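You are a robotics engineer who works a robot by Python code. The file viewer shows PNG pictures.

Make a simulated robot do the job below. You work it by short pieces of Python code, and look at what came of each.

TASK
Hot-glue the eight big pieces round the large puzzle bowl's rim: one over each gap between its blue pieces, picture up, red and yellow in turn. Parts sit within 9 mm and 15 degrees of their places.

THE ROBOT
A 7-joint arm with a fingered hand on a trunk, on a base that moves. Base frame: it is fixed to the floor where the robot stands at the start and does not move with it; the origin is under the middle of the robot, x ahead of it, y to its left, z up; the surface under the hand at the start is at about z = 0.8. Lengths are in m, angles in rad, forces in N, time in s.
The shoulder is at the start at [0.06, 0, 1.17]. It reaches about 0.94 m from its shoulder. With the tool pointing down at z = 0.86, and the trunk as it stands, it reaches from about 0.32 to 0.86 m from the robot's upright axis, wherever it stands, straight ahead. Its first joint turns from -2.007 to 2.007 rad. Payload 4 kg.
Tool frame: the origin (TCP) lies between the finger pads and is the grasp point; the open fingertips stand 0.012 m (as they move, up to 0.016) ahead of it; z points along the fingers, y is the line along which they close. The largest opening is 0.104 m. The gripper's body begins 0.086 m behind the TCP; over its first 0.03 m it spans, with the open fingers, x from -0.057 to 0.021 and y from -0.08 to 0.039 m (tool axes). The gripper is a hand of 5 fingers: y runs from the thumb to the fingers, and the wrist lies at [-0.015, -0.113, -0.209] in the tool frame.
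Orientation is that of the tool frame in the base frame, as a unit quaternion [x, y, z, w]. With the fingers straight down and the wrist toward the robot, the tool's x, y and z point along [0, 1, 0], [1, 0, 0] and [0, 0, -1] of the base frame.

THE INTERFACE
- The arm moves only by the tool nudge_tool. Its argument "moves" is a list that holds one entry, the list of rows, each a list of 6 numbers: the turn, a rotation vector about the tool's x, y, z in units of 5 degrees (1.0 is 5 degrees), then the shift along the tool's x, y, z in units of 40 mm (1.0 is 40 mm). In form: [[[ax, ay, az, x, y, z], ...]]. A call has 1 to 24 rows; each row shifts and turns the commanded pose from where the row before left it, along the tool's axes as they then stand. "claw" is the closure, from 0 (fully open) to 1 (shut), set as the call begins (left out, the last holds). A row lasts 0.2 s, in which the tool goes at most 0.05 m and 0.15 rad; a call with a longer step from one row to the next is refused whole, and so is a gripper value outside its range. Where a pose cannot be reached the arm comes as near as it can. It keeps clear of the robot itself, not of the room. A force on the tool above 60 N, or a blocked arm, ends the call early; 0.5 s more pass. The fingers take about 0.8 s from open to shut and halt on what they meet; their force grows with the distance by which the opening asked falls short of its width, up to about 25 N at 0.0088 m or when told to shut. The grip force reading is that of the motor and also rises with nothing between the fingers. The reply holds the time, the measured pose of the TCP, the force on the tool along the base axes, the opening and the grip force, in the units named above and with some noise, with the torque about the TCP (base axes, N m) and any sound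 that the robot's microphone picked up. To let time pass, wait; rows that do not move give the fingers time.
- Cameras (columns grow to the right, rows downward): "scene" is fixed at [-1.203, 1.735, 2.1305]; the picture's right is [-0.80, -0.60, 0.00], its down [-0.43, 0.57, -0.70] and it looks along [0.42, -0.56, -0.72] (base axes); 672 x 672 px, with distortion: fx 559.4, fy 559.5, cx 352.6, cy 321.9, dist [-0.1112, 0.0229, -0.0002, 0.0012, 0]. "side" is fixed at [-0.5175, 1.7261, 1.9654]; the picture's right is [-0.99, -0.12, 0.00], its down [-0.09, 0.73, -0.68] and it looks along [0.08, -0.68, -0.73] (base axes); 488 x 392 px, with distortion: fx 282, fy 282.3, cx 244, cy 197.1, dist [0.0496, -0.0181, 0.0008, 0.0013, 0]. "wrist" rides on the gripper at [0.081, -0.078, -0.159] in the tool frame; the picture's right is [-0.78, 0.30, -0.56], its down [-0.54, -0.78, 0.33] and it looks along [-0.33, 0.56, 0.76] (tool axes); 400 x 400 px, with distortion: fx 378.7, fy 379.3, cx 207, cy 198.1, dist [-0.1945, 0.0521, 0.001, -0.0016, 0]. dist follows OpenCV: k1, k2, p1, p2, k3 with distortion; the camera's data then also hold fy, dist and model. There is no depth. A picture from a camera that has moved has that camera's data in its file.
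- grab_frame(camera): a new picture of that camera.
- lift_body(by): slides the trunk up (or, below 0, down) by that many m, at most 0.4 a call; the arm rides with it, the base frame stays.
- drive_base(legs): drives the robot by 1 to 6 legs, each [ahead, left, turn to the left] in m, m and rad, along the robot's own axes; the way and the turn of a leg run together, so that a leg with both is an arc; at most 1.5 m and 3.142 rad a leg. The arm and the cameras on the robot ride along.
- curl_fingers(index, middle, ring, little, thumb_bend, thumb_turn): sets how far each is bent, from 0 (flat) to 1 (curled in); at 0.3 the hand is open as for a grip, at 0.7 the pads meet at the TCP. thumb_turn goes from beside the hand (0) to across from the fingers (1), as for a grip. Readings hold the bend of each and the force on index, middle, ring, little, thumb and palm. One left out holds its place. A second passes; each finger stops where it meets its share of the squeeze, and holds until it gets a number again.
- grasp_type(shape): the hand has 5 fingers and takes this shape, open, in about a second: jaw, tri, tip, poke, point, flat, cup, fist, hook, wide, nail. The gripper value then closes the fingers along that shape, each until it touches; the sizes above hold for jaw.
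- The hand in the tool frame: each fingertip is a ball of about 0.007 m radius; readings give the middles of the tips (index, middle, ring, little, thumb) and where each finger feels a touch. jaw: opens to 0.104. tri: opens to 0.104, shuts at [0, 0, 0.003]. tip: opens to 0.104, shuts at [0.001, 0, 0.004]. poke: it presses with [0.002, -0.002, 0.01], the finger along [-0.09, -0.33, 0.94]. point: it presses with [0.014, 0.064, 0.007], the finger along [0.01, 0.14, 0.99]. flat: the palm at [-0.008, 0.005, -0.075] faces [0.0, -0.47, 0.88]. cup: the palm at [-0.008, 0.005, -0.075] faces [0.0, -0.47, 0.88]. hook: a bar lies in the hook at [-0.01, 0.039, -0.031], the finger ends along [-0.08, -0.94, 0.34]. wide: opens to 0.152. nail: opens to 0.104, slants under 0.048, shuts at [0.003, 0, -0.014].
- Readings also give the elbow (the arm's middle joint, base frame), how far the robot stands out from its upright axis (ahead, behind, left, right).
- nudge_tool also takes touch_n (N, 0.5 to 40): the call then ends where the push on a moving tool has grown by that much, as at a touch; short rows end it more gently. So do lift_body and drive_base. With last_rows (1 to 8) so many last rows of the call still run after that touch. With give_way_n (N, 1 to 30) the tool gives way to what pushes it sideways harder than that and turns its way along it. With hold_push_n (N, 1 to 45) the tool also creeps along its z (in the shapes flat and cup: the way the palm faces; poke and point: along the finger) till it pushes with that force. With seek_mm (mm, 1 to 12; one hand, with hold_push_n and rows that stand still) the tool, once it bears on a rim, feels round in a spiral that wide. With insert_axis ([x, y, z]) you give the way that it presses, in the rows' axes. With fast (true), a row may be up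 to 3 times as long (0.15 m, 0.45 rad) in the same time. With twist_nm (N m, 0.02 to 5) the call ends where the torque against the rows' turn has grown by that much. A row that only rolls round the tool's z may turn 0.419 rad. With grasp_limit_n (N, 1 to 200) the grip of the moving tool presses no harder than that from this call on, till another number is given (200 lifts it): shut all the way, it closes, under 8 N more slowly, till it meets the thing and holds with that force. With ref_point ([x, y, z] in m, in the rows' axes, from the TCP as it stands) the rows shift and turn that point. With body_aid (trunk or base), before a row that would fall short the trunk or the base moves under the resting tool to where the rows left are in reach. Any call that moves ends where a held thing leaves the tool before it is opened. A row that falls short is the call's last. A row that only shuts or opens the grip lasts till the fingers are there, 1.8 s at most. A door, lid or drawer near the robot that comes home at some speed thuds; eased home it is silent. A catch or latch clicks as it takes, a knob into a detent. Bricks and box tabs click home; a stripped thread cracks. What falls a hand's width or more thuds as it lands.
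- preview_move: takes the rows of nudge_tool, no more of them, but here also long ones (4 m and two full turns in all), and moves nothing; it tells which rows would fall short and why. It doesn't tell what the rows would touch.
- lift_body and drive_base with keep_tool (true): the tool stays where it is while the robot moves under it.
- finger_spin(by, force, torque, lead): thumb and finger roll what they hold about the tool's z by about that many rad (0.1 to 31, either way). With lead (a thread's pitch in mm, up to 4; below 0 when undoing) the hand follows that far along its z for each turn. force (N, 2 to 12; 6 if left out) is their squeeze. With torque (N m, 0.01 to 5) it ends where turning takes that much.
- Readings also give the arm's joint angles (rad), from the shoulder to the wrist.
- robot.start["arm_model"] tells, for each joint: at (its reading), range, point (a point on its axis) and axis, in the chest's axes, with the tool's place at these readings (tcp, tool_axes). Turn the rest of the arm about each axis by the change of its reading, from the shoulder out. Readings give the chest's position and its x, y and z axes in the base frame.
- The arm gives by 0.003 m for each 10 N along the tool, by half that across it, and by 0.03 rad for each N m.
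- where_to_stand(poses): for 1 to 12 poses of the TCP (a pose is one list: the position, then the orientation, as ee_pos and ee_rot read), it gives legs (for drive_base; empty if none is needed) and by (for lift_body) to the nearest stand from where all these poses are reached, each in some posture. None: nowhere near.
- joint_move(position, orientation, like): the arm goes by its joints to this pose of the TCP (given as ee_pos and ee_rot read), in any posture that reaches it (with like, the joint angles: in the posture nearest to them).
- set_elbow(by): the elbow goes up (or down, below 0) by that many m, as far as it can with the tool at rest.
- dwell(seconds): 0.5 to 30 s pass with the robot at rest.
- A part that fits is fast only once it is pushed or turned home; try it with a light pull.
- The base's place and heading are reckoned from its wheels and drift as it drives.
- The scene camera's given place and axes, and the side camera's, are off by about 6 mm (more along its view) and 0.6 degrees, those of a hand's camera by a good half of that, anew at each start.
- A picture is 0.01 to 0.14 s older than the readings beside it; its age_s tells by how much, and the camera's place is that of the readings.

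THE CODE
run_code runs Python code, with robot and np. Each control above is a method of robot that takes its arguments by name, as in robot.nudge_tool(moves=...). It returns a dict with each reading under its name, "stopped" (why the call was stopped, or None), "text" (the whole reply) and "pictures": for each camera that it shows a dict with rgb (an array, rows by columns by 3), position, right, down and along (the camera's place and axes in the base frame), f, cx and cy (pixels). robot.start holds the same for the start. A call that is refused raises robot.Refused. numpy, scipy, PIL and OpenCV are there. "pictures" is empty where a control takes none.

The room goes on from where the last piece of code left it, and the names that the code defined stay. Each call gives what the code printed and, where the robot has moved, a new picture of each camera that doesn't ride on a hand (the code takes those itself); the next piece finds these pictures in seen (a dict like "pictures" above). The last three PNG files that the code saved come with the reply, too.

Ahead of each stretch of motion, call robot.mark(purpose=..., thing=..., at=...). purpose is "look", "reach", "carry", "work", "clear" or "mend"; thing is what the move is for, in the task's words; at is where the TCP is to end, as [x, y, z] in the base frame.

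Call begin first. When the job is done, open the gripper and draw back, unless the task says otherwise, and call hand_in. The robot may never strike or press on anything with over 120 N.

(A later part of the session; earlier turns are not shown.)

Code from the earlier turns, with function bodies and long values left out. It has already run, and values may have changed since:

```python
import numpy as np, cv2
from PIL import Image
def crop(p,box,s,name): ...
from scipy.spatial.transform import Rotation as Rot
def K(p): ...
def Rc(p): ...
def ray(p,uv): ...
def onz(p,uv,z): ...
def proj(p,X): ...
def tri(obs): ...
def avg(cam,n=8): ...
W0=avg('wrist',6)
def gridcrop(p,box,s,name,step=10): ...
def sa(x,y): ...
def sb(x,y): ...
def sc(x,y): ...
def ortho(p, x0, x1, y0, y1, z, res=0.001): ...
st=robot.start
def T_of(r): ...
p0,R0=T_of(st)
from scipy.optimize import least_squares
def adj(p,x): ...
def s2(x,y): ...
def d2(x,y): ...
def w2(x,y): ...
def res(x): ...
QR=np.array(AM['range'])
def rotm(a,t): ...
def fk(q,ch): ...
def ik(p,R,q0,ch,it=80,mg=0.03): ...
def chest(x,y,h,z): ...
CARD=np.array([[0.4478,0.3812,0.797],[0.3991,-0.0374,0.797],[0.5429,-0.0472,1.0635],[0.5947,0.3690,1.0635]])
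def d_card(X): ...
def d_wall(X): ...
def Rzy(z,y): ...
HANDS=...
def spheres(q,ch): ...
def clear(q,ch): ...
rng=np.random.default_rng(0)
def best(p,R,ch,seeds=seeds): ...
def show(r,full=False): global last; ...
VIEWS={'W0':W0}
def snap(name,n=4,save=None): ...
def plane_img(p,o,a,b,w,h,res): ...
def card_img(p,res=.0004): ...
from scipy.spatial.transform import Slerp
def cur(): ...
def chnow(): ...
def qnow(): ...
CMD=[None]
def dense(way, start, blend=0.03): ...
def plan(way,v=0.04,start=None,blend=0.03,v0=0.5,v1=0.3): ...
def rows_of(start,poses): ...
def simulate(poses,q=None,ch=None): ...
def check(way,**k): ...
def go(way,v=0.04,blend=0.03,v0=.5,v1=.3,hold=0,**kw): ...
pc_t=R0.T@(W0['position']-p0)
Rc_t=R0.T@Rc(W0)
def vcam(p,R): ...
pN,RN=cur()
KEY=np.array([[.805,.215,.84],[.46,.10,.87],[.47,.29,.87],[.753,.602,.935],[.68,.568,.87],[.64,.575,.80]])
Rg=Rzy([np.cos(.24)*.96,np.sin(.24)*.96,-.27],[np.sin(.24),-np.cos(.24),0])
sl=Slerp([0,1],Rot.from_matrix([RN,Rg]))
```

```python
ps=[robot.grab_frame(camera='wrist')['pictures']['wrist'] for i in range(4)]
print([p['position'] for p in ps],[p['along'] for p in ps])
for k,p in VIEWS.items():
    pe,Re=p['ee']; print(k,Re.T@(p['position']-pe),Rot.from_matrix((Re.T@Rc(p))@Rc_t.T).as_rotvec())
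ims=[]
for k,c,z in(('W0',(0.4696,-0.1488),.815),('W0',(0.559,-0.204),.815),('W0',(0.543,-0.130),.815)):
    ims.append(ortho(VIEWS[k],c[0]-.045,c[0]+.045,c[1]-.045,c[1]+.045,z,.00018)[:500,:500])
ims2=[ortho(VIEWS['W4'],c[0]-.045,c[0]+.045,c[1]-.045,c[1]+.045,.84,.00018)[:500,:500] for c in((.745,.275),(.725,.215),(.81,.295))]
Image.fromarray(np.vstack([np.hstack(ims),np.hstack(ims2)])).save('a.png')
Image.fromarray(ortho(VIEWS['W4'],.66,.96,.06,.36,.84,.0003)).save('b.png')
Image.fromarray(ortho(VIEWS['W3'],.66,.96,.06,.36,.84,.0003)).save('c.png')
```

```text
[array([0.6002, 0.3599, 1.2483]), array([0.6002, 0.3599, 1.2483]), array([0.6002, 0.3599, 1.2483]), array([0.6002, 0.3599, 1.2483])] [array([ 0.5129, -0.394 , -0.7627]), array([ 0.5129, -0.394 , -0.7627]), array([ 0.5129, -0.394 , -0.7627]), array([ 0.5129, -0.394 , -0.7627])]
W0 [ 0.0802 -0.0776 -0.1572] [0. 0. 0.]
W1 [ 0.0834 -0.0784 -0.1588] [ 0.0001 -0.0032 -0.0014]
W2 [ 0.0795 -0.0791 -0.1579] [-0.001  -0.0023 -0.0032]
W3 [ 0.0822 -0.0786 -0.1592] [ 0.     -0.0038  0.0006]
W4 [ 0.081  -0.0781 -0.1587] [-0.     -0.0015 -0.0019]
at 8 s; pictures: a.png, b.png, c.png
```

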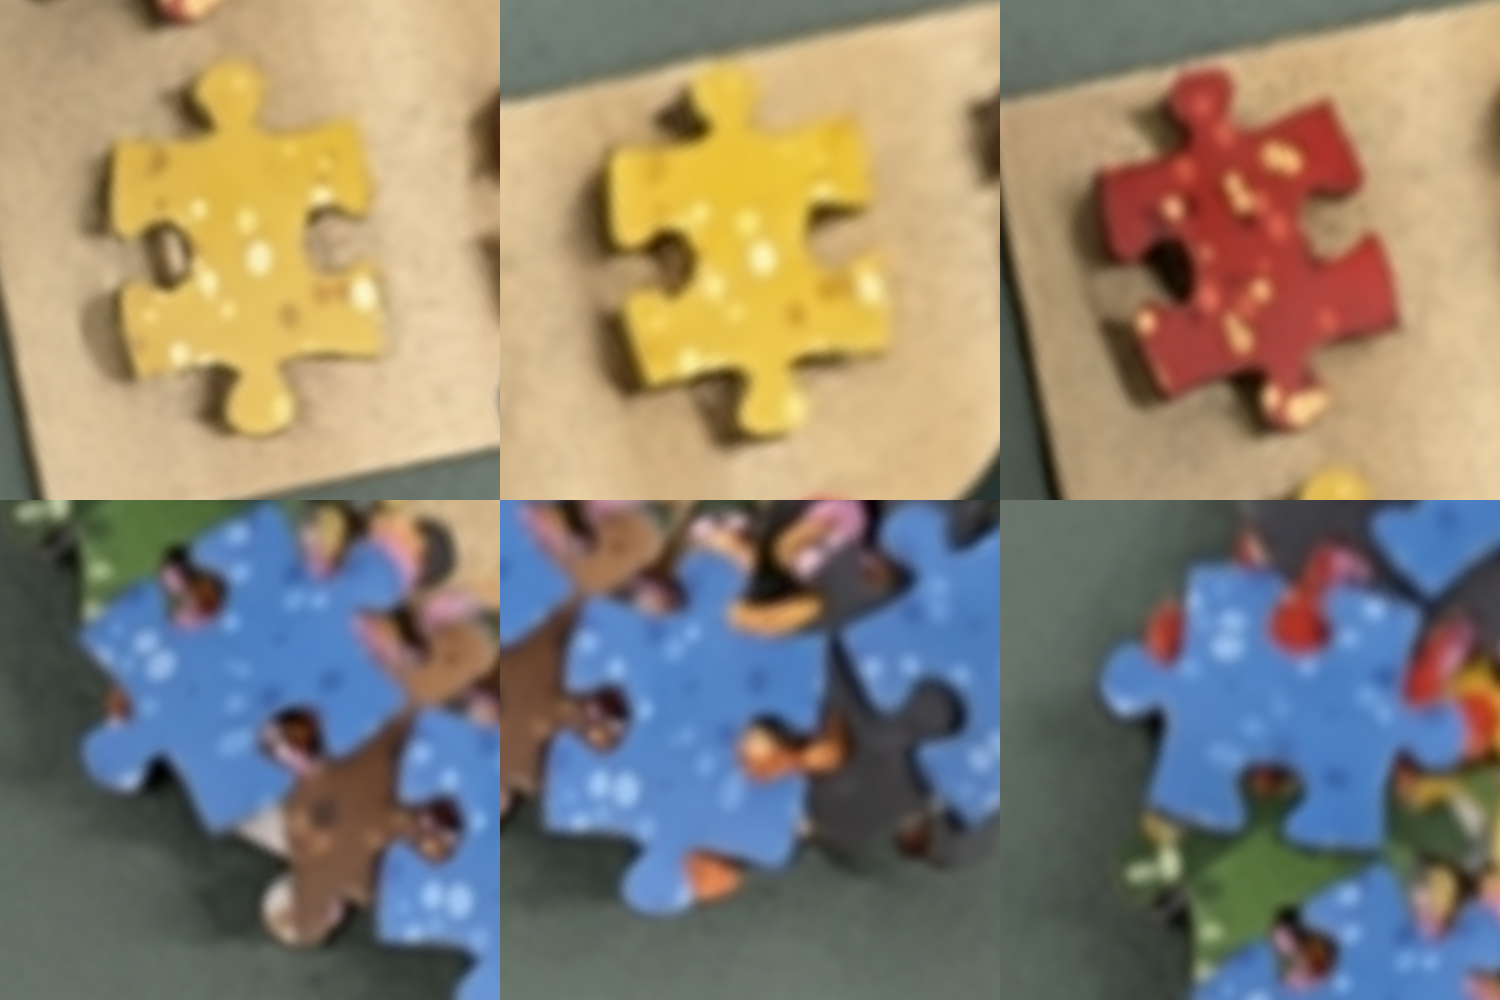

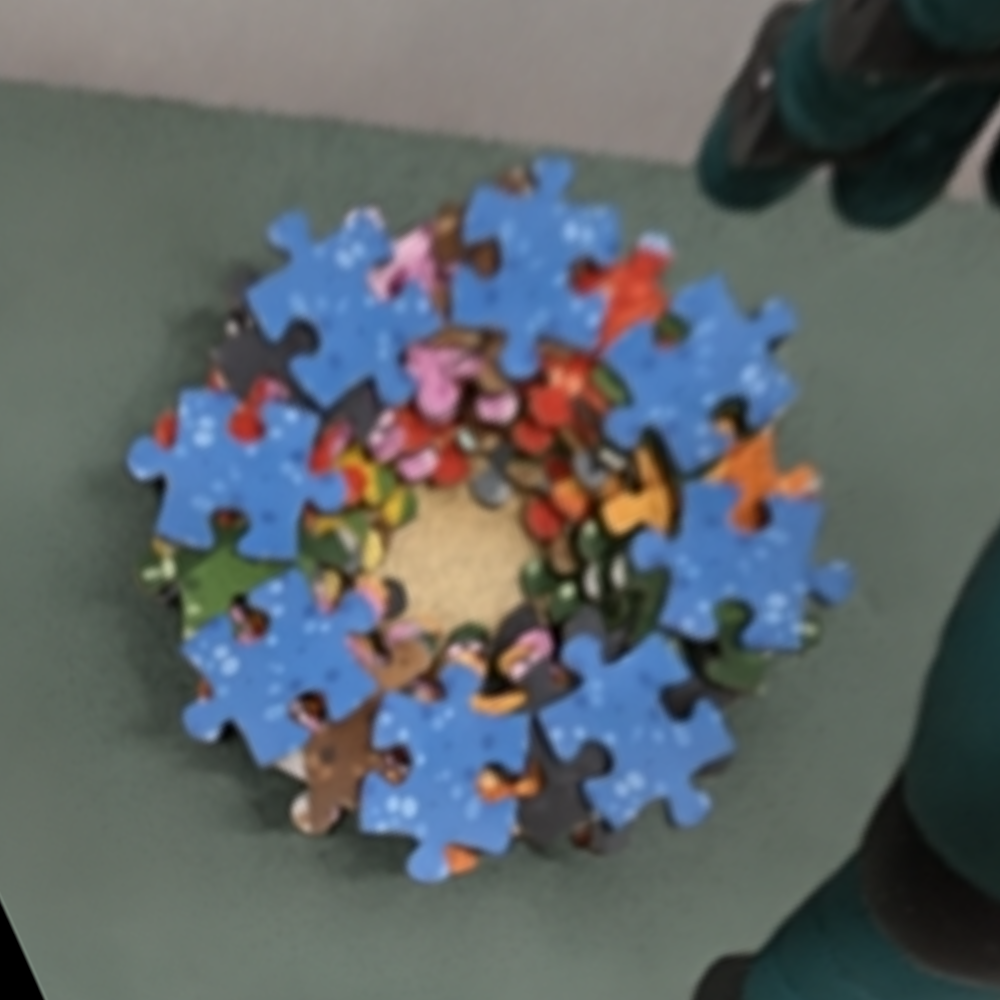

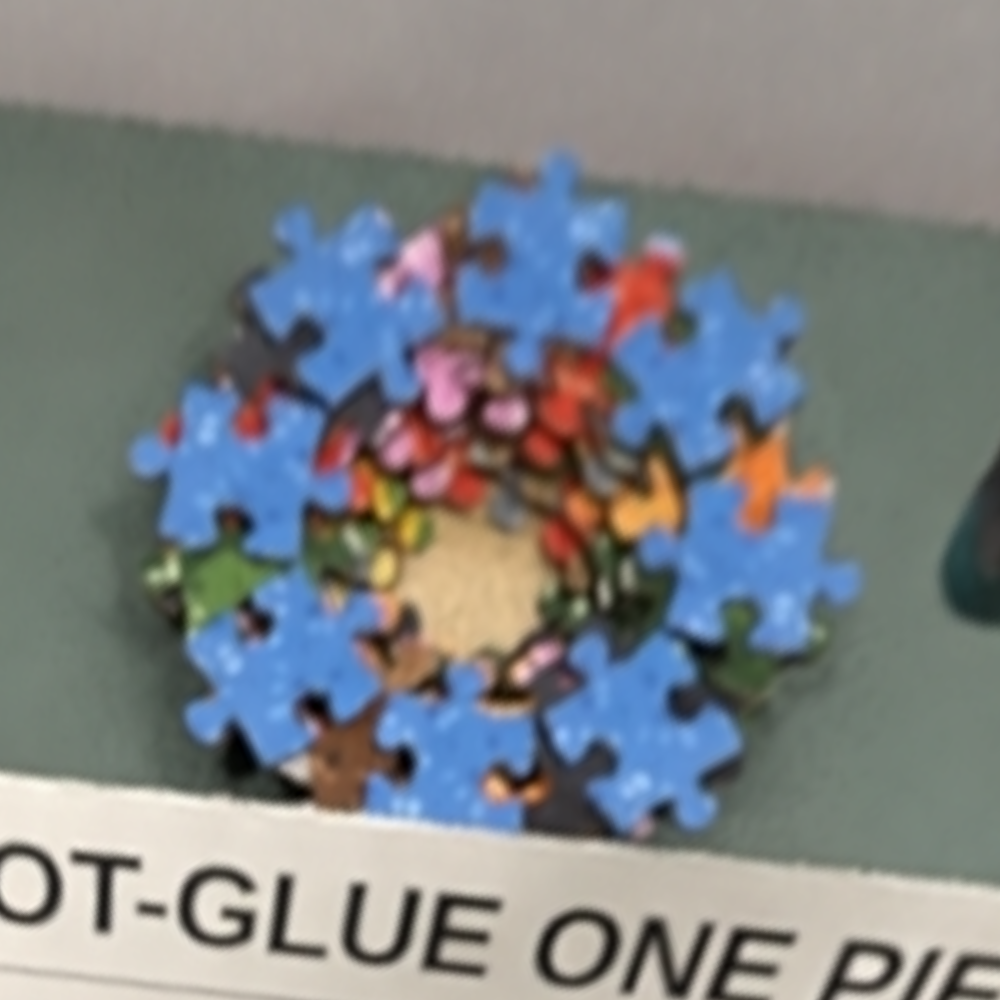

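```python
from scipy.ndimage import map_coordinates, gaussian_filter
quad=np.array([(34,0),(33.4,2.8),(31.5,5),(28.5,6),(25.5,5.2),(23,3.7),(21,4),(19.9,6),(19.7,9),(20.1,14),(20.8,19),(21.1,21.9),(17,22.6),(12,23.2),(7.5,23.5),(5,22.9),(3.9,21.3),(4.2,19.3),(5.4,17),(5.7,15),(4.9,12.6),(2.8,10.9),(0,10.4)])*1e-3
half=np.vstack([quad,(quad*[-1,1])[::-1][1:]]); OUT=np.vstack([half,(half*[1,-1])[::-1][1:-1]])
def resample(O,ds):
    C=np.vstack([O,O[:1]]); s=np.r_[0,np.cumsum(np.linalg.norm(np.diff(C,axis=0),axis=1))]; t=np.arange(0,s[-1],ds)
    Q=np.c_[np.interp(t,s,C[:,0]),np.interp(t,s,C[:,1])]; T=np.roll(Q,-1,0)-np.roll(Q,1,0); T/=np.linalg.norm(T,axis=1)[:,None]
    return Q,np.c_[T[:,1],-T[:,0]]
OQ,ON=resample(OUT,0.002)
def ringpose(b,k):
    cx,cy,z,r,tl,ph=b[:6]; a=ph+k*np.pi/4
    er=np.array([np.cos(a),np.sin(a),0]);et=np.array([-np.sin(a),np.cos(a),0]);u=er*np.cos(tl)+np.array([0,0,np.sin(tl)])
    return np.array([cx,cy,z])+r*er,np.c_[u,et,np.cross(u,et)]
def blueness(p):
    I=p['rgb'].astype(float); return (I[...,2]-I[...,0]*.6-I[...,1]*.4)
def edges(p,F,X,Nw,rng_px=3,minc=25):
    uv=proj(p,X); n=proj(p,X+Nw*0.0005)-uv; 
    t=proj(p,X+np.roll(X,-1,0)*.1-np.roll(X,1,0)*.1)-uv; t/=np.linalg.norm(t,axis=1)[:,None]+1e-12
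    nn=np.c_[t[:,1],-t[:,0]]; nn*=np.sign((nn*n).sum(1))[:,None]
    s=np.arange(-rng_px-1,rng_px+1.01,.25); G=uv[:,None]+s[None,:,None]*nn[:,None]
    V=map_coordinates(F,[G[...,1],G[...,0]],order=1,cval=np.nan); D=V[:,:-8]-V[:,8:]
    ok=~np.isnan(D).any(1); D=np.nan_to_num(D); i=D.argmax(1); ok&=(D.max(1)>minc)&(i>0)&(i<D.shape[1]-1)
    Wt=np.clip(D-0.7*D.max(1)[:,None],0,None); off=(Wt*s[4:-4]).sum(1)/(Wt.sum(1)+1e-9)
    return uv+off[:,None]*nn,nn,ok
def fit_bowl(keys,b,free=True,its=(5,4,3,2,2),sig=(0.0015,0.001),fixshape=False):
    b=np.array(b,float); xs=np.zeros((len(keys),6)); b0=b.copy()
    def pts_(b):
        Xs=[];Ns=[]
        for k in range(8):
            c,R=ringpose(b,k); Xs.append(c+(OQ*b[6])@R[:,:2].T+b[7]*ON@R[:,:2].T); Ns.append(ON@R[:,:2].T)
        return Xs,Ns
    for rp in its:
        Xs,Ns=pts_(b); E=[]
        for key,x in zip(keys,xs):
            p=adj(VIEWS[key],x);F=blueness(p); e=[edges(p,F,X,N,rp) for X,N in zip(Xs,Ns)]; E.append([np.concatenate(a) for a in zip(*e)])
        def f(z):
            X=np.vstack(pts_(z[:8])[0]); r=[]
            for j,(key,(uv,nn,ok)) in enumerate(zip(keys,E)):
                x=z[8+6*j:14+6*j]; r.append(((proj(adj(VIEWS[key],x),X[ok])-uv[ok])*nn[ok]).sum(1)/0.5); r.append(5*x/np.repeat(sig,3))
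            if fixshape: r.append((z[[2,3,4,6,7]]-b0[[2,3,4,6,7]])*1e6)
            return np.concatenate(r)
        s=least_squares(f,np.r_[b,xs.ravel()],loss='soft_l1',x_scale='jac'); b=s.x[:8]; xs=s.x[8:].reshape(-1,6)
    print('bowl',b,'deg',np.degrees(b[4:6]),'n',[int(e[2].sum()) for e in E],'med',np.median(np.abs(s.fun))*.5); print(xs)
    return b,xs
B,xs=fit_bowl(['W2','W3','W4'],[.805,.2125,.84,.075,.1,np.radians(-10),1,0])
def draw(p,curves,box=(0,0,400,400),s=2.7,cols=None):
    im=Image.fromarray(p['rgb']).crop(box); im=np.array(im.resize((int(im.width*s),int(im.height*s)),Image.BICUBIC))
    for i,X in enumerate(curves):
        uv=((proj(p,np.atleast_2d(X))-box[:2]+.5)*s); col=(255,255,0) if cols is None else cols[i]
        if len(uv)==1: cv2.circle(im,tuple(int(v) for v in uv[0]),4,col,1,cv2.LINE_AA)
        else: cv2.polylines(im,[(uv*16).astype(np.int32)],False,col,1,cv2.LINE_AA,4)
    return im
def outl(c,R,sc=1): return c+(np.vstack([OUT,OUT[:1]])*sc)@R[:,:2].T
Image.fromarray(draw(adj(VIEWS['W4'],xs[2]),[outl(*ringpose(B,k),B[6]) for k in range(8)],(55,130,235,320),5.5)).save('a.png')
```

```text
bowl [ 0.8077  0.2105  0.8335  0.0782  0.0081 -0.1777  1.0089  0.0003] deg [  0.4657 -10.183 ] n [837, 1054, 1096] med 0.250710586339768
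[[-0.0001  0.0014 -0.0003 -0.0001 -0.0001 -0.0001]
 [-0.0001  0.0023  0.0007  0.      0.     -0.0001]
 [-0.0004  0.0001 -0.      0.      0.      0.0007]]
at 8 s; pictures: a.png
```

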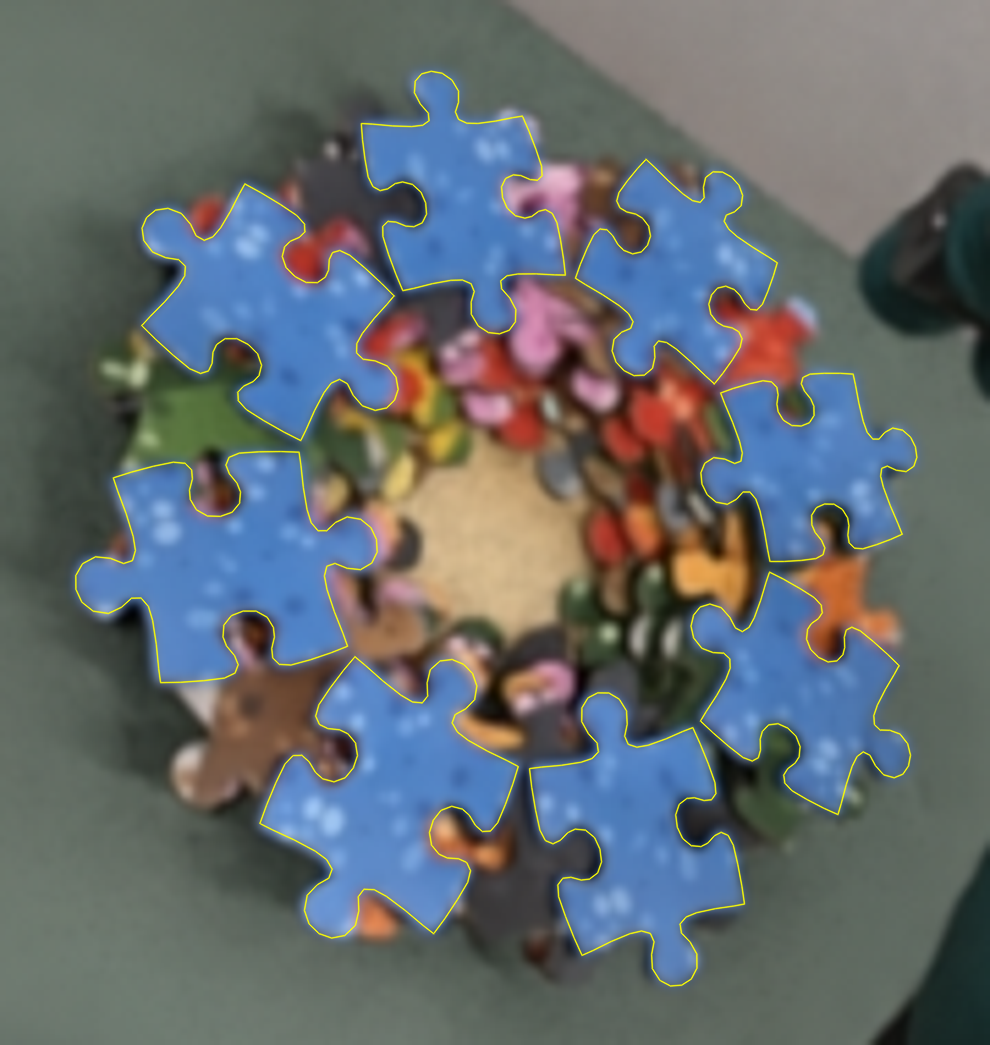

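```python
ca=CARD[2]-CARD[3];ca/=np.linalg.norm(ca);cb=CARD[1]-CARD[2];cb/=np.linalg.norm(cb); co=CARD[3]-.01*ca-.01*cb
A=plane_img(VIEWS['W2'],co+.245*ca+.19*cb,ca,cb,.14,.14,.00014); Image.fromarray(A).save('a.png')
A2=plane_img(VIEWS['W3'],co+.04*ca+.175*cb,ca,cb,.16,.16,.00016); Image.fromarray(A2).save('b.png')
A3=plane_img(VIEWS['W2'],co+.28*ca+.06*cb,ca,cb,.15,.13,.00014); Image.fromarray(A3).save('c.png')
```

```text
at 8 s; pictures: a.png, b.png, c.png
```

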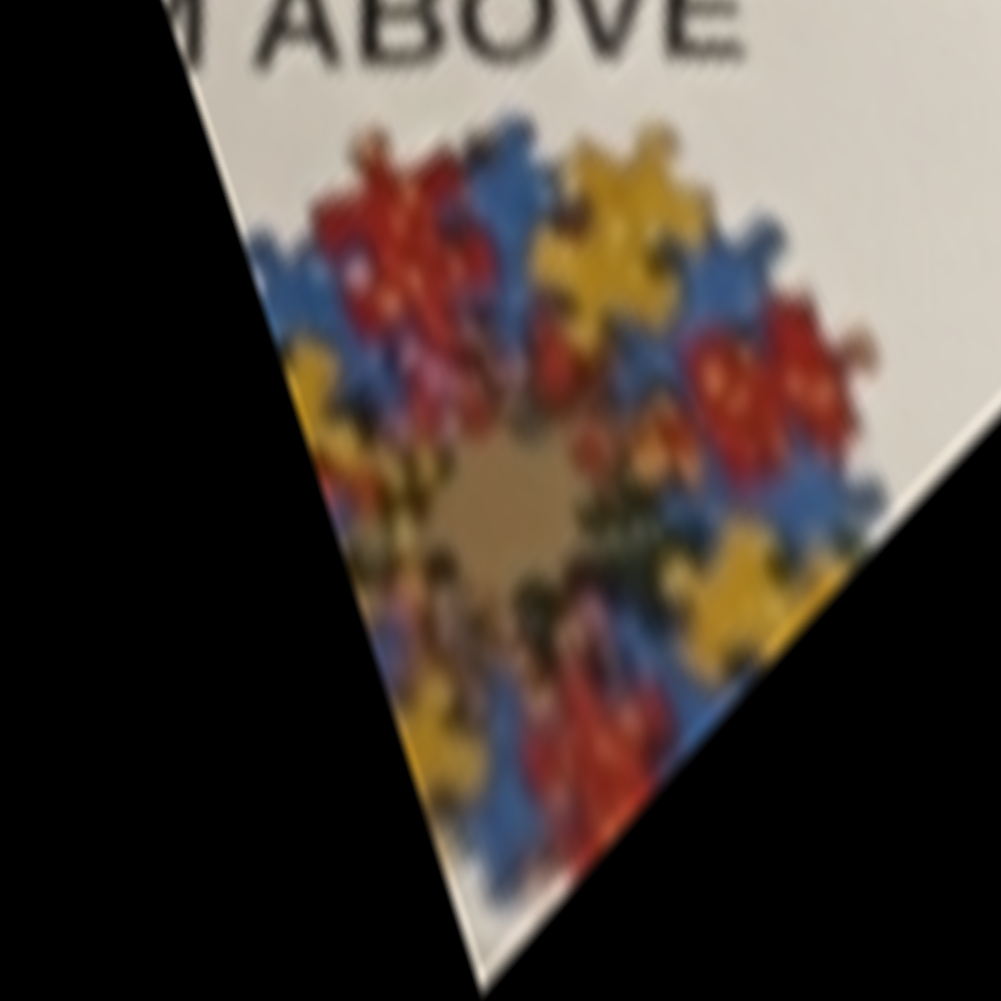

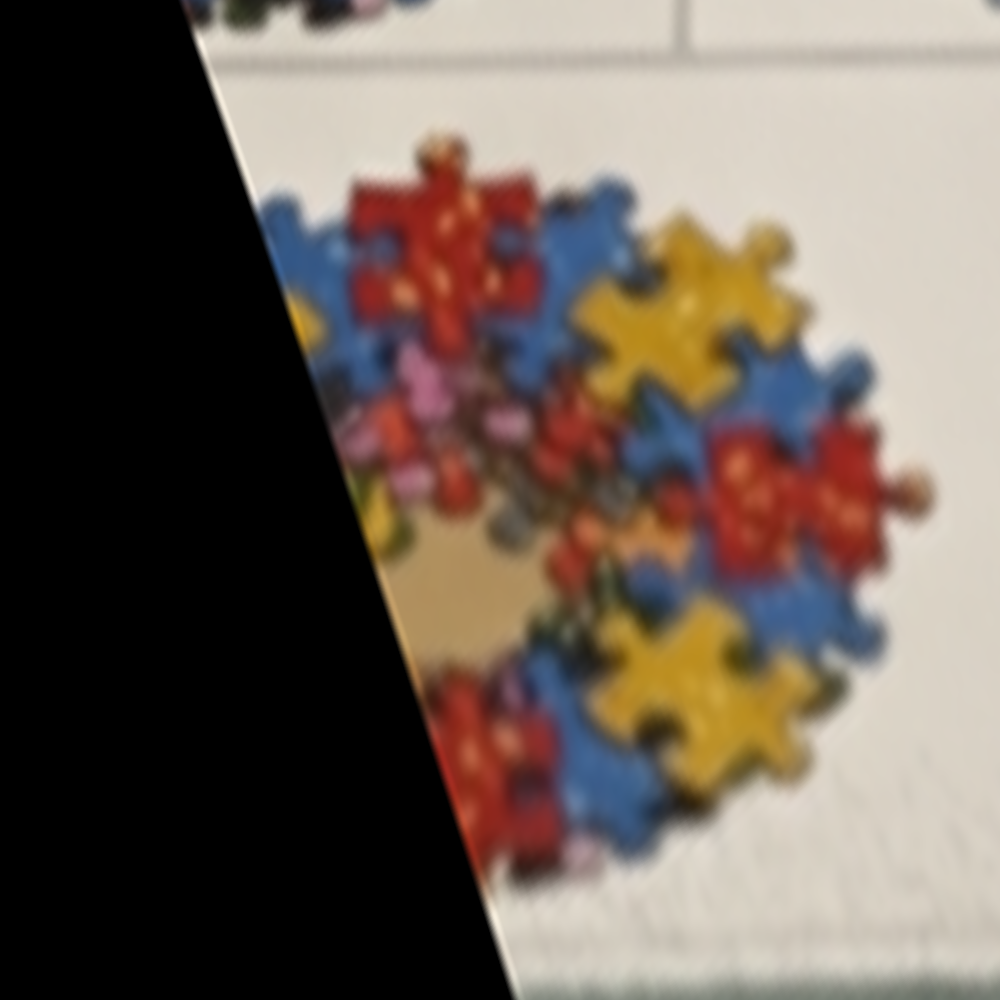

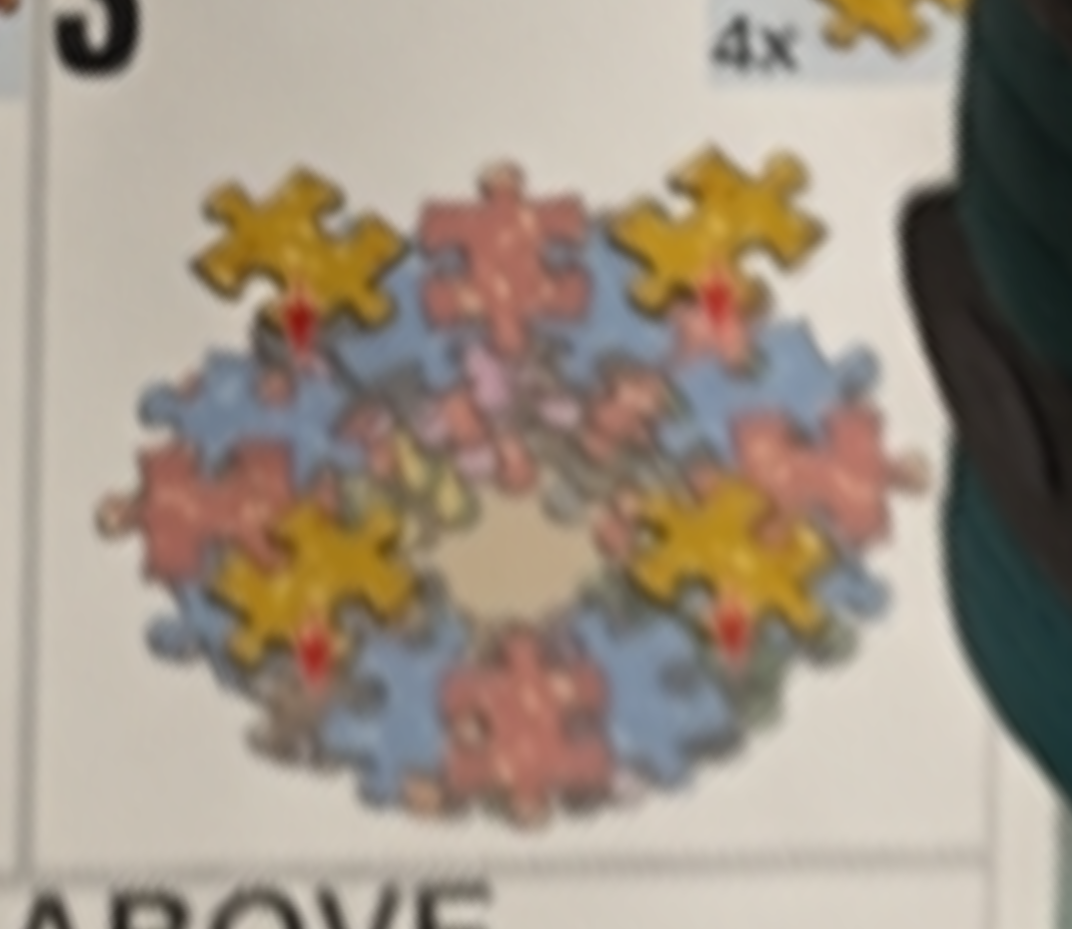

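```python
RNEW=0.0845
def Rgun(psi,pitch,twist=0):
    # tool x up the handle, z forward; pitch down; twist about the tool x
    return Rot.from_euler('ZY',[psi,pitch]).as_matrix()@np.array([[0,0,1],[0,-1,0],[1,0,0.]])@Rot.from_euler('x',twist).as_matrix()
GK=np.array([[.753,.602,.935],[.68,.568,.87],[.60,.584,.80],[.549,.552,.942],[.81,.21,.835]])
for p,R in (([.62,.70,1.0],Rgun(-.1,.75,-.3)),([.62,.72,.98],Rgun(-.3,.65,0)),([.60,.70,.97],Rgun(-.1,.6,0)),([.58,.68,.95],Rgun(0,.5,0)),([.64,.74,.98],Rgun(-.4,.7,0.1))):
    c=vcam(np.array(p),R); print(p,c['position'],proj(c,GK).round(0).tolist())
    way=[(np.array([.66,.45,1.10]),Slerp([0,1],Rot.from_matrix([RN,R]))(.4).as_matrix()),(np.array(p),R)]
    s,ps,o=check(way)
    print(robot.preview_move(moves=[rows_of(s,ps)])['text'])
```

```text
[0.62, 0.7, 1.0] [0.5938 0.8238 1.1454] [[67.0, 240.0], [168.0, 255.0], [253.0, 302.0], [297.0, 174.0], [123.0, 127.0]]
17 rows; ikerr 0.0845 clear card/wall/table [0.0692 0.2176 0.2141] q [-1.1768  1.7422  0.1971  0.0649 -1.1464  1.8992  2.972 ]
would fall short: row 14, 15, 16, 17 (row 14: joint 4 at its end (1 is at the shoulder); short by 0.021 m and 0.087 rad; no clear posture reaches the last pose from here; it does with the base 0.141 m ahead and 0.141 to the left; with body_aid the robot looks for a place from which the rows are in reach)
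fingertips at the last pose, as now bent (base frame): [[0.606, 0.644, 1.014], [0.595, 0.644, 1.002], [0.581, 0.646, 0.992], [0.558, 0.656, 0.993], [0.637, 0.753, 0.987]]
[0.62, 0.72, 0.98] [0.5697 0.8168 1.139 ] [[77.0, 195.0], [181.0, 197.0], [272.0, 237.0], [301.0, 102.0], [132.0, 73.0]]
18 rows; ikerr 0.0903 clear card/wall/table [0.0689 0.2172 0.1941] q [-1.1963  1.7864 -2.4981  0.0649  1.5746  1.79    2.972 ]
would fall short: row 15, 16, 17, 18 (row 15: joint 4 at its end (1 is at the shoulder); short by 0.017 m and 0.07 rad; no clear posture reaches the last pose from here; it does with the base 0.141 m ahead and 0.141 to the left; with body_aid the robot looks for a place from which the rows are in reach)
fingertips at the last pose, as now bent (base frame): [[0.606, 0.662, 0.983], [0.597, 0.664, 0.969], [0.584, 0.668, 0.958], [0.561, 0.677, 0.958], [0.636, 0.775, 0.979]]
[0.6, 0.7, 0.97] [0.5237 0.7857 1.1249] [[82.0, 186.0], [191.0, 198.0], [284.0, 250.0], [319.0, 113.0], [178.0, 59.0]]
17 rows; ikerr 0.0329 clear card/wall/table [0.067  0.2174 0.1639] q [-1.3157  1.9613 -2.5356  0.3133  1.5379  1.7094  2.972 ]
would fall short: row 16, 17 (row 16: joint 7 at its end (1 is at the shoulder); short by 0.015 m and 0.052 rad; no clear posture reaches the last pose from here; it does with the base 0.071 m ahead and 0.071 to the left; it does with the tool turned by [0.297, -0.035, 0.436] rad about the base axes; with body_aid the robot looks for a place from which the rows are in reach)
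fingertips at the last pose, as now bent (base frame): [[0.598, 0.641, 0.974], [0.589, 0.641, 0.959], [0.576, 0.642, 0.947], [0.552, 0.646, 0.945], [0.605, 0.758, 0.969]]
[0.58, 0.68, 0.95] [0.4805 0.7576 1.0957] [[71.0, 188.0], [184.0, 200.0], [283.0, 257.0], [304.0, 109.0], [199.0, 56.0]]
17 rows; ikerr 0.6184 clear card/wall/table [0.058  0.2174 0.1761] q [-1.9248  1.6913  1.8449  0.0649 -2.8323  1.5707  2.972 ]
would fall short: row 16, 17 (row 16: the arm would meet the robot's body; short by 0.017 m and 0.07 rad; another posture of the arm reaches the last pose; with body_aid the robot looks for a place from which the rows are in reach)
fingertips at the last pose, as now bent (base frame): [[0.583, 0.621, 0.954], [0.576, 0.62, 0.939], [0.564, 0.62, 0.926], [0.54, 0.622, 0.922], [0.579, 0.738, 0.949]]
[0.64, 0.74, 0.98] [0.5959 0.8255 1.1471] [[90.0, 165.0], [190.0, 166.0], [278.0, 204.0], [311.0, 71.0], [127.0, 44.0]]
18 rows; ikerr 0.1061 clear card/wall/table [0.0699 0.2171 0.1872] q [-1.1713  1.7591 -2.4258  0.0649  1.5746  1.7266  2.972 ]
would fall short: row 15, 16, 17, 18 (row 15: joint 4 at its end (1 is at the shoulder); short by 0.033 m and 0.122 rad; no clear posture reaches the last pose from here; it does with the base 0.141 m ahead and 0.141 to the left; with body_aid the robot looks for a place from which the rows are in reach)
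fingertips at the last pose, as now bent (base frame): [[0.625, 0.682, 0.979], [0.615, 0.685, 0.966], [0.602, 0.69, 0.955], [0.58, 0.7, 0.956], [0.657, 0.795, 0.983]]
at 8 s; pictures: scene, side
```

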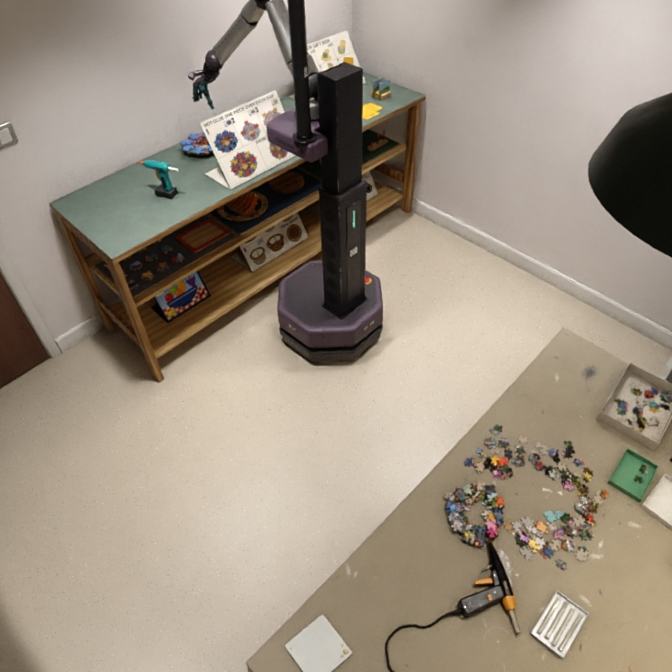

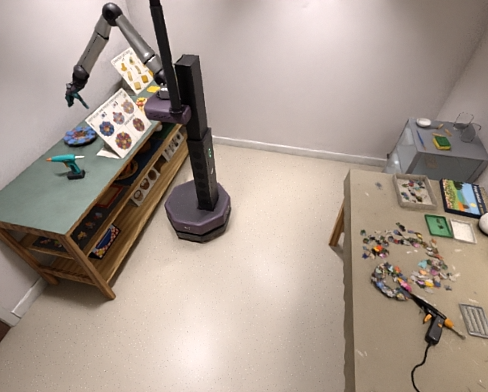

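```python
pc_t=np.array([0.081,-0.0783,-0.1587]); Rc_t=np.mean([p['ee'][1].T@Rc(p) for p in VIEWS.values()],0); u,_,vt=np.linalg.svd(Rc_t); Rc_t=u@vt
ct=vcam(np.zeros(3),np.eye(3)); ct['rgb']=VIEWS['W2']['rgb']
def handplane(ct,x0):
    im=plane_img(ct,np.array([x0,-.10,.03]),np.array([0,1.,0]),np.array([0,0,-1.]),.2,.16,.0002)
    for y in np.arange(-.1,.101,.02):
        X=int((y+.1)/.0002);cv2.line(im,(X,0),(X,800),(255,255,0),1);cv2.putText(im,f'{y*1000:.0f}',(X+2,14),0,.5,(255,0,0),1)
    for z in np.arange(.02,-.13,-.02):
        Y=int((.03-z)/.0002);cv2.line(im,(0,Y),(1000,Y),(255,255,0),1);cv2.putText(im,f'{z*1000:.0f}',(2,Y-2),0,.5,(255,0,0),1)
    return im
ct['rgb']=(255*(ct['rgb']/255.)**.6).astype(np.uint8)
Image.fromarray(handplane(ct,.007)).save('a.png');Image.fromarray(handplane(ct,.0)).save('b.png')
ch=chnow()
for tw in (0.2,0.5,0.8):
    R=Rgun(.24,.26,tw); p=np.array([.65,.575,.87])-R@np.array([-.015,0,-.05]); print('twist',tw,p)
    sols=[]
    for i in range(40):
        q,e=ik(p,R,rng.uniform(QR[:,0],QR[:,1]),ch)
        if e<1e-3: sols.append((fk(q,ch)[2][3][2],q,clear(q,ch)))
    for z,q,c in sorted(sols,key=lambda t:-t[0])[:8]: print('  elbow z %.2f'%z,q.round(2),np.round(c,3))
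```

```text
twist 0.2 [0.6974 0.5968 0.8719]
  elbow z 1.21 [-1.01  1.75 -0.04  0.81 -1.81  1.1  -2.26] [0.167 0.281 0.031]
  elbow z 1.21 [-0.96  1.75  0.06  0.81 -1.9   1.15 -2.27] [0.167 0.281 0.031]
  elbow z 1.20 [-1.15  1.77 -0.34  0.81  1.66 -0.96  0.9 ] [0.167 0.281 0.031]
  elbow z 1.20 [-1.15  1.77 -0.35  0.81 -1.47  0.96 -2.24] [0.167 0.281 0.031]
  elbow z 1.20 [-0.82  1.78  0.36  0.81  0.94 -1.27  0.8 ] [0.154 0.281 0.031]
  elbow z 1.19 [-0.76  1.8   0.5   0.81 -2.34  1.32 -2.38] [0.139 0.281 0.031]
  elbow z 1.18 [-0.72  1.83  0.61  0.81  0.68 -1.35  0.72] [0.128 0.281 0.031]
  elbow z 1.17 [-0.69  1.85  0.69  0.81 -2.54  1.38 -2.45] [0.12  0.281 0.031]
twist 0.5 [0.6892 0.6093 0.8732]
  elbow z 1.24 [-0.93  1.66 -0.02  1.06 -2.28  1.   -1.93] [0.134 0.271 0.027]
  elbow z 1.24 [-0.89  1.66  0.04  1.06  0.81 -1.03  1.19] [0.132 0.271 0.027]
  elbow z 1.24 [-0.97  1.66 -0.08  1.06 -2.23  0.97 -1.9 ] [0.134 0.271 0.027]
  elbow z 1.23 [-0.78  1.67  0.22  1.06 -2.47  1.1  -2.05] [0.126 0.271 0.027]
  elbow z 1.22 [-0.68  1.7   0.39  1.06  0.53 -1.16  1.  ] [0.116 0.271 0.027]
  elbow z 1.22 [-1.17  1.71 -0.42  1.06 -1.95  0.79 -1.76] [0.134 0.271 0.027]
  elbow z 1.22 [-0.66  1.71  0.42  1.06  0.5  -1.18  0.98] [0.113 0.271 0.027]
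  elbow z 1.20 [-1.28  1.77 -0.61  1.06 -1.79  0.68 -1.71] [0.134 0.271 0.027]
twist 0.8 [0.6779 0.6188 0.8755]
  elbow z 1.25 [-0.8   1.63  0.01  1.18  0.34 -1.    1.48] [0.077 0.265 0.024]
  elbow z 1.25 [-0.79  1.63  0.03  1.17 -2.81  1.   -1.67] [0.077 0.265 0.024]
  elbow z 1.25 [-0.76  1.63  0.07  1.18  0.31 -1.01  1.44] [0.077 0.265 0.024]
  elbow z 1.25 [-0.7   1.64  0.15  1.18  0.25 -1.03  1.37] [0.075 0.265 0.024]
  elbow z 1.24 [-0.65  1.65  0.23  1.18  0.2  -1.04  1.31] [0.073 0.265 0.024]
  elbow z 1.24 [-1.01  1.66 -0.29  1.18  0.52 -0.91  1.72] [0.077 0.265 0.024]
  elbow z 1.23 [-1.05  1.67 -0.35  1.18 -2.58  0.89 -1.37] [0.077 0.265 0.024]
  elbow z 1.23 [-0.57  1.67  0.36  1.18  0.12 -1.05  1.21] [0.069 0.265 0.024]
at 8 s; pictures: a.png, b.png
```

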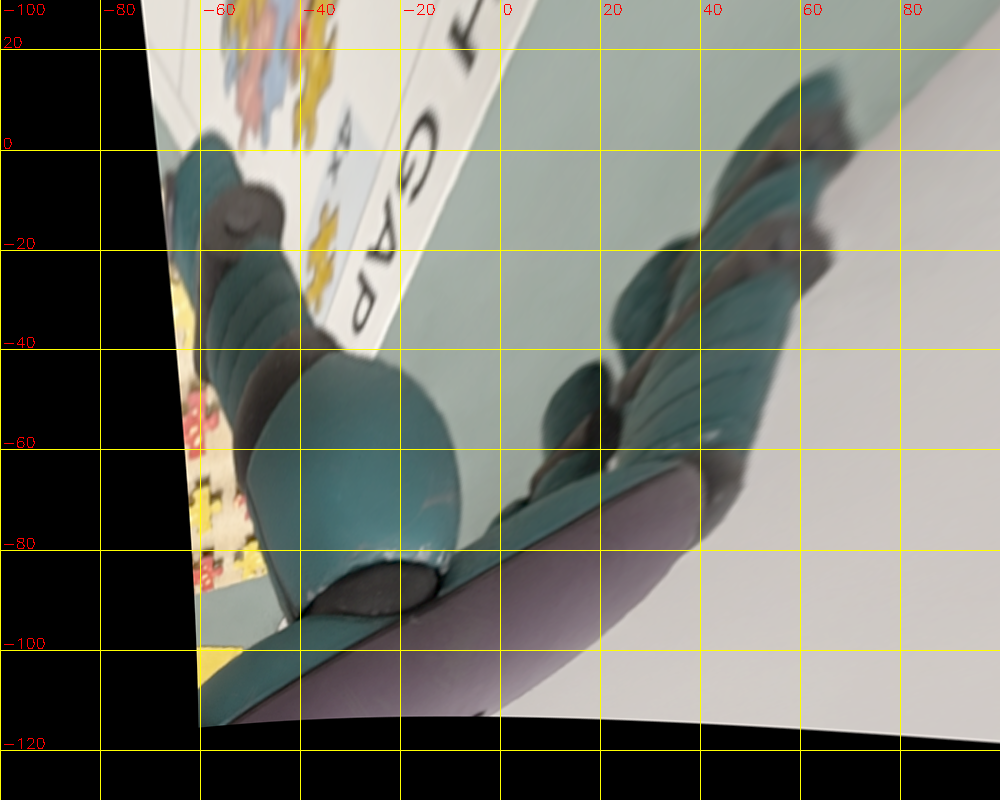

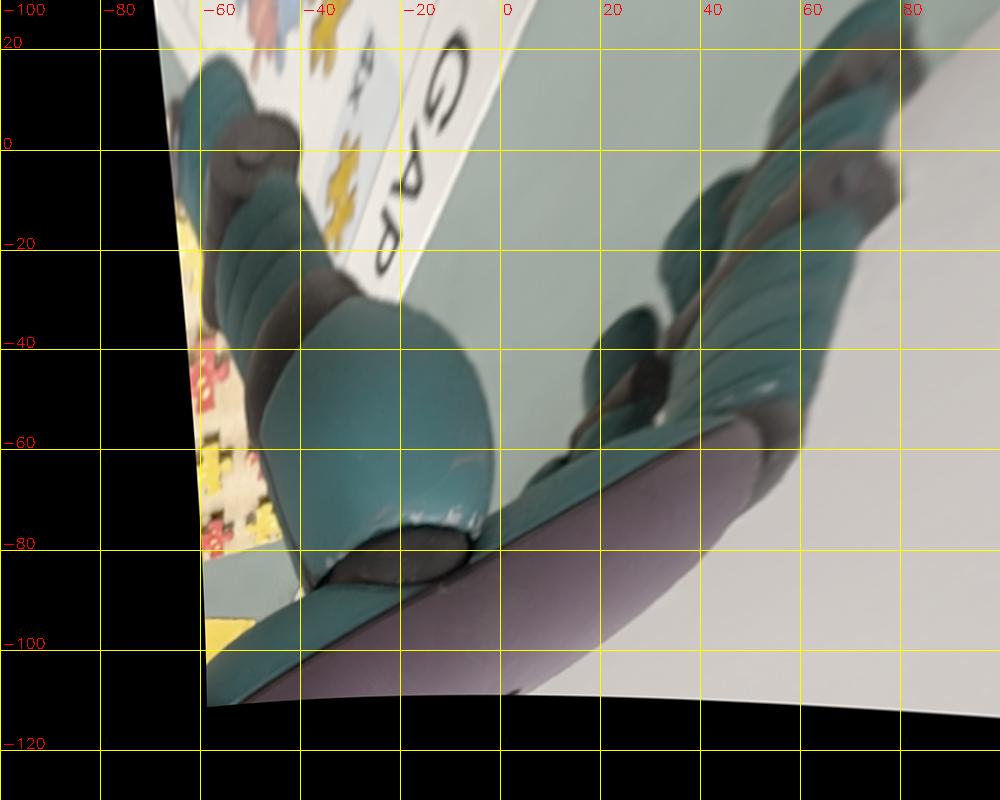

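```python
mask=np.zeros((400,400),np.uint8)
cv2.fillPoly(mask,[(np.array([(565,485),(620,425),(850,355),(1080,440),(1080,1080),(985,1080),(895,880),(560,1060),(395,1080),(390,1010),(460,925),(590,850),(650,715),(830,630),(700,590),(625,550)])/2.7).astype(np.int32)],1)
free=cv2.distanceTransform(np.pad(1-mask,1),cv2.DIST_L2,3)[1:-1,1:-1]
def vis(c,X):
    X=np.atleast_2d(X); cc=(X-c['position'])@Rc(c)
    uv=proj(c,X); v=map_coordinates(free,[uv[:,1],uv[:,0]],order=1,cval=0); v[(cc[:,2]<=0)|(np.hypot(cc[:,0],cc[:,1])>cc[:,2])]=0; return v
GP=np.array([[.753,.602,.935],[.68,.568,.87],[.60,.584,.80],[.549,.552,.942],[.684,.607,.80],[.65,.575,.94],[.62,.57,.87]])
qg=np.array([-0.95,1.6,0,1.35,0.9,-1.0,1.1]); qc=qnow(); cands=[]
for i in range(30000):
    f=rng.uniform(.3,1); q=qc+(qg-qc)*f+rng.normal(0,1,7)*[.25,.2,.2,.25,.5,.4,.5]
    if (q<QR[:,0]+.1).any() or (q>QR[:,1]-.1).any() or q[3]<.5: continue
    p,R,Ps,_=fk(q,ch); c=vcam(p,R); d=c['position']-[.66,.575,.88]; dist=np.linalg.norm(d)
    if dist>.36: continue
    side=d@[-.24,.97,0]/dist
    if side<.4 or vis(c,GP).min()<8: continue
    S=np.vstack([spheres(q,ch),np.c_[np.array(last['fingertips'])@R.T+p,np.full(5,.01)]])
    if (np.linalg.norm(S[:,None,:3]-GP,axis=2)-S[:,3:]).min()<.06 or (S[:,2]-S[:,3]).min()<.84: continue
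    det=np.linalg.norm(q-qc)+np.linalg.norm(qg-q)-np.linalg.norm(qg-qc)
    cands.append((side-dist-.25*det,side,dist,det,p,q,c['position']))
cands.sort(key=lambda t:-t[0])
for c in cands[:8]: print(np.round(c[:4],2),c[4],c[5].round(2),c[6])
```

```text
at 8 s; pictures: none, as the robot has not moved
```

```python
cands=[]
for i in range(4000):
    d=np.array([rng.uniform(-1,.2),rng.uniform(.3,1),rng.uniform(.2,1)]);d/=np.linalg.norm(d);dist=rng.uniform(.25,.40)
    cp=np.array([.66,.575,.88])+d*dist
    R=Rot.from_euler('ZY',[rng.uniform(-.8,1.2),-rng.uniform(0,.9)]).as_matrix()@Rot.from_euler('x',rng.uniform(-.6,.3)).as_matrix()@RN
    # aim free part of the picture at the gun
    a=R@Rc_t@np.array([-.22,-.05,1]);a/=np.linalg.norm(a); ax=np.cross(a,-d); R=Rot.from_rotvec(ax/np.linalg.norm(ax)*np.arccos(a@-d)).as_matrix()@R
    p=cp-R@pc_t; w=p+R@[-.015,-.113,-.209]
    if np.linalg.norm(w-[.1215,.196,1.27])>.68 or vis(vcam(p,R),GP).min()<4: continue
    q,e=ik(p,R,(qc+qg)/2,ch,it=40)
    if e>1e-3: continue
    S=np.vstack([spheres(q,ch),np.c_[np.array(last['fingertips'])@R.T+p,np.full(5,.01)]])
    if (np.linalg.norm(S[:,None,:3]-GP,axis=2)-S[:,3:]).min()<.05 or (S[:,2]-S[:,3]).min()<.84: continue
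    side=d@[-.24,.97,0]; det=np.linalg.norm(q-qc)+np.linalg.norm(qg-q)-np.linalg.norm(qg-qc)
    cands.append((side-dist-.25*det,side,dist,det,p,q,cp,R))
cands.sort(key=lambda t:-t[0])
for c in cands[:10]: print(np.round(c[:4],2),c[4],c[5].round(2),c[6],c[7][:,2].round(2),c[7][:,1].round(2))
```

```text
[-0.13  0.56  0.32  1.47] [0.5883 0.5869 1.01  ] [-1.2   1.15 -0.39  1.09 -0.4   0.91  0.88] [0.5116 0.7255 1.1231] [-0.08 -0.48 -0.88] [ 0.98  0.1  -0.15]
[-0.13  0.67  0.33  1.87] [0.5818 0.608  1.0087] [-1.25  1.27 -0.42  0.89 -0.43  1.1   0.79] [0.4924 0.7586 1.0936] [-0.03 -0.63 -0.77] [ 0.98  0.15 -0.15]
[-0.13  0.74  0.32  2.21] [0.5795 0.615  0.9933] [-1.3   1.41 -0.57  0.74 -0.3   1.23  0.91] [0.505  0.7787 1.0676] [-0.04 -0.64 -0.77] [ 1.   -0.   -0.05]
[-0.13  0.59  0.33  1.58] [0.5807 0.5953 1.0129] [-1.25  1.17 -0.38  1.08 -0.5   0.91  0.75] [0.4746 0.7306 1.1041] [ 0.04 -0.61 -0.79] [ 0.94  0.28 -0.18]
[-0.13  0.65  0.32  1.83] [0.5862 0.6055 1.0088] [-1.21  1.26 -0.33  0.91 -0.54  1.07  0.67] [0.4808 0.7486 1.0881] [ 0.02 -0.69 -0.72] [ 0.94  0.27 -0.22]
[-0.13  0.71  0.32  2.1 ] [0.5858 0.613  1.0018] [-1.23  1.36 -0.41  0.75 -0.45  1.2   0.74] [0.4956 0.7691 1.0752] [-0.03 -0.69 -0.72] [ 0.98  0.14 -0.17]
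[-0.13  0.73  0.33  2.13] [0.5606 0.6168 0.9919] [-1.45  1.4  -0.69  0.91 -0.29  1.09  0.91] [0.4606 0.7727 1.0517] [ 0.1  -0.68 -0.73] [0.99 0.13 0.01]
[-0.13  0.77  0.32  2.34] [0.5609 0.6164 0.9774] [-1.48  1.5  -0.81  0.85 -0.2   1.15  1.  ] [0.4693 0.7795 1.0308] [ 0.11 -0.67 -0.73] [0.99 0.04 0.11]
[-0.14  0.63  0.33  1.75] [0.5781 0.6033 1.0112] [-1.29  1.23 -0.49  0.99 -0.33  1.02  0.91] [0.502  0.7522 1.1108] [-0.06 -0.53 -0.85] [ 0.99  0.05 -0.1 ]
[-0.14  0.71  0.33  2.06] [0.5651 0.6122 0.9949] [-1.43  1.37 -0.71  0.94 -0.2   1.07  1.02] [0.4859 0.7701 1.0766] [ 0.02 -0.57 -0.82] [ 1.   -0.01  0.04]
at 8 s; pictures: none, as the robot has not moved
```

```python
HANDS=np.vstack([HANDS,[[.006,.058,.003,.008],[-.028,.058,0,.008],[-.043,.057,-.019,.008],[0,-.059,.002,.008]]])
Rv=Rzy([-.03,-.63,-.77],[.98,.15,-.15]); pv=np.array([.582,.608,1.009])
way=[(np.array([.655,.45,1.115]),Slerp([0,1],Rot.from_matrix([RN,Rv]))(.5).as_matrix()),(pv,Rv)]
s,ps,o=check(way,blend=.06); t=robot.preview_move(moves=[rows_of(s,ps)])['text']; print(t)
if 'would fall short' not in t and o[:,1].min()>.04:
    robot.mark(purpose='look',thing='hot glue gun',at=pv.tolist())
    go(way,blend=.06); snap('G1',save='a.png')
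```

```text
12 rows; ikerr 0.0 clear card/wall/table [0.0309 0.2167 0.1889] q [-0.879   1.2838  0.4632  0.8884 -1.283   1.37    1.034 ]
every row is in reach
fingertips at the last pose, as now bent (base frame): [[0.635, 0.618, 0.994], [0.639, 0.605, 1.004], [0.643, 0.595, 1.017], [0.645, 0.595, 1.042], [0.522, 0.597, 1.017]]
at 8 s; pictures: scene, side
```

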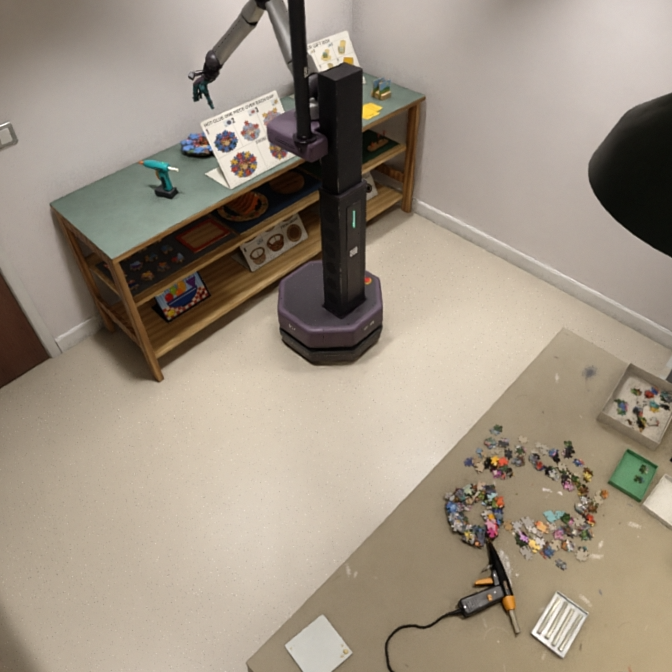

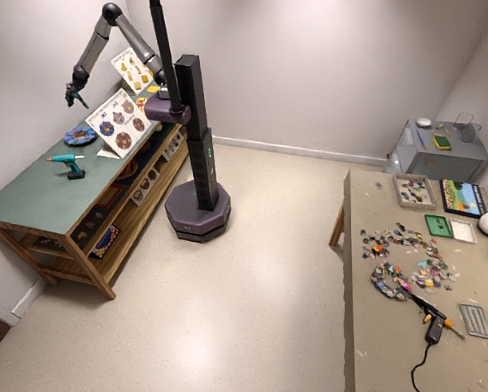

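```python
way=[(np.array([.675,.34,1.125]),Slerp([0,1],Rot.from_matrix([RN,Rv]))(.15).as_matrix()),(np.array([.65,.48,1.12]),Slerp([0,1],Rot.from_matrix([RN,Rv]))(.55).as_matrix()),(pv,Rv)]
s,ps,o=check(way,blend=.06); t=robot.preview_move(moves=[rows_of(s,ps)])['text']; print(t)
if 'would fall short' not in t and o[:,1].min()>.035:
    robot.mark(purpose='look',thing='hot glue gun',at=pv.tolist())
    go(way,blend=.06); snap('G1',save='a.png')
```

```text
12 rows; ikerr 0.0 clear card/wall/table [0.0388 0.2134 0.1889] q [-0.8776  1.2844  0.4666  0.8884 -1.2861  1.3714  1.0345]
every row is in reach
fingertips at the last pose, as now bent (base frame): [[0.635, 0.618, 0.994], [0.64, 0.605, 1.004], [0.643, 0.595, 1.017], [0.645, 0.595, 1.042], [0.522, 0.597, 1.017]]
t 11.1 p [0.5806, 0.6067, 1.0086] F [0.3, 0.1, 0.6] w 0.1038 g 0.1 ff [0.1, 0.0, 0.1, 0.0, 0.0, 0.0] stop None
  err [-0.0014 -0.0013 -0.0004] [-0.0045 -0.0024  0.0043] q [-0.878, 1.269, 0.459, 0.918, -1.285, 1.367, 1.047] clear [0.2186 0.3338 0.1892]
   ["joints allow a turn about the tool's z of: [0.698, -1.745]"]
at 11 s; pictures: scene, side, a.png
```

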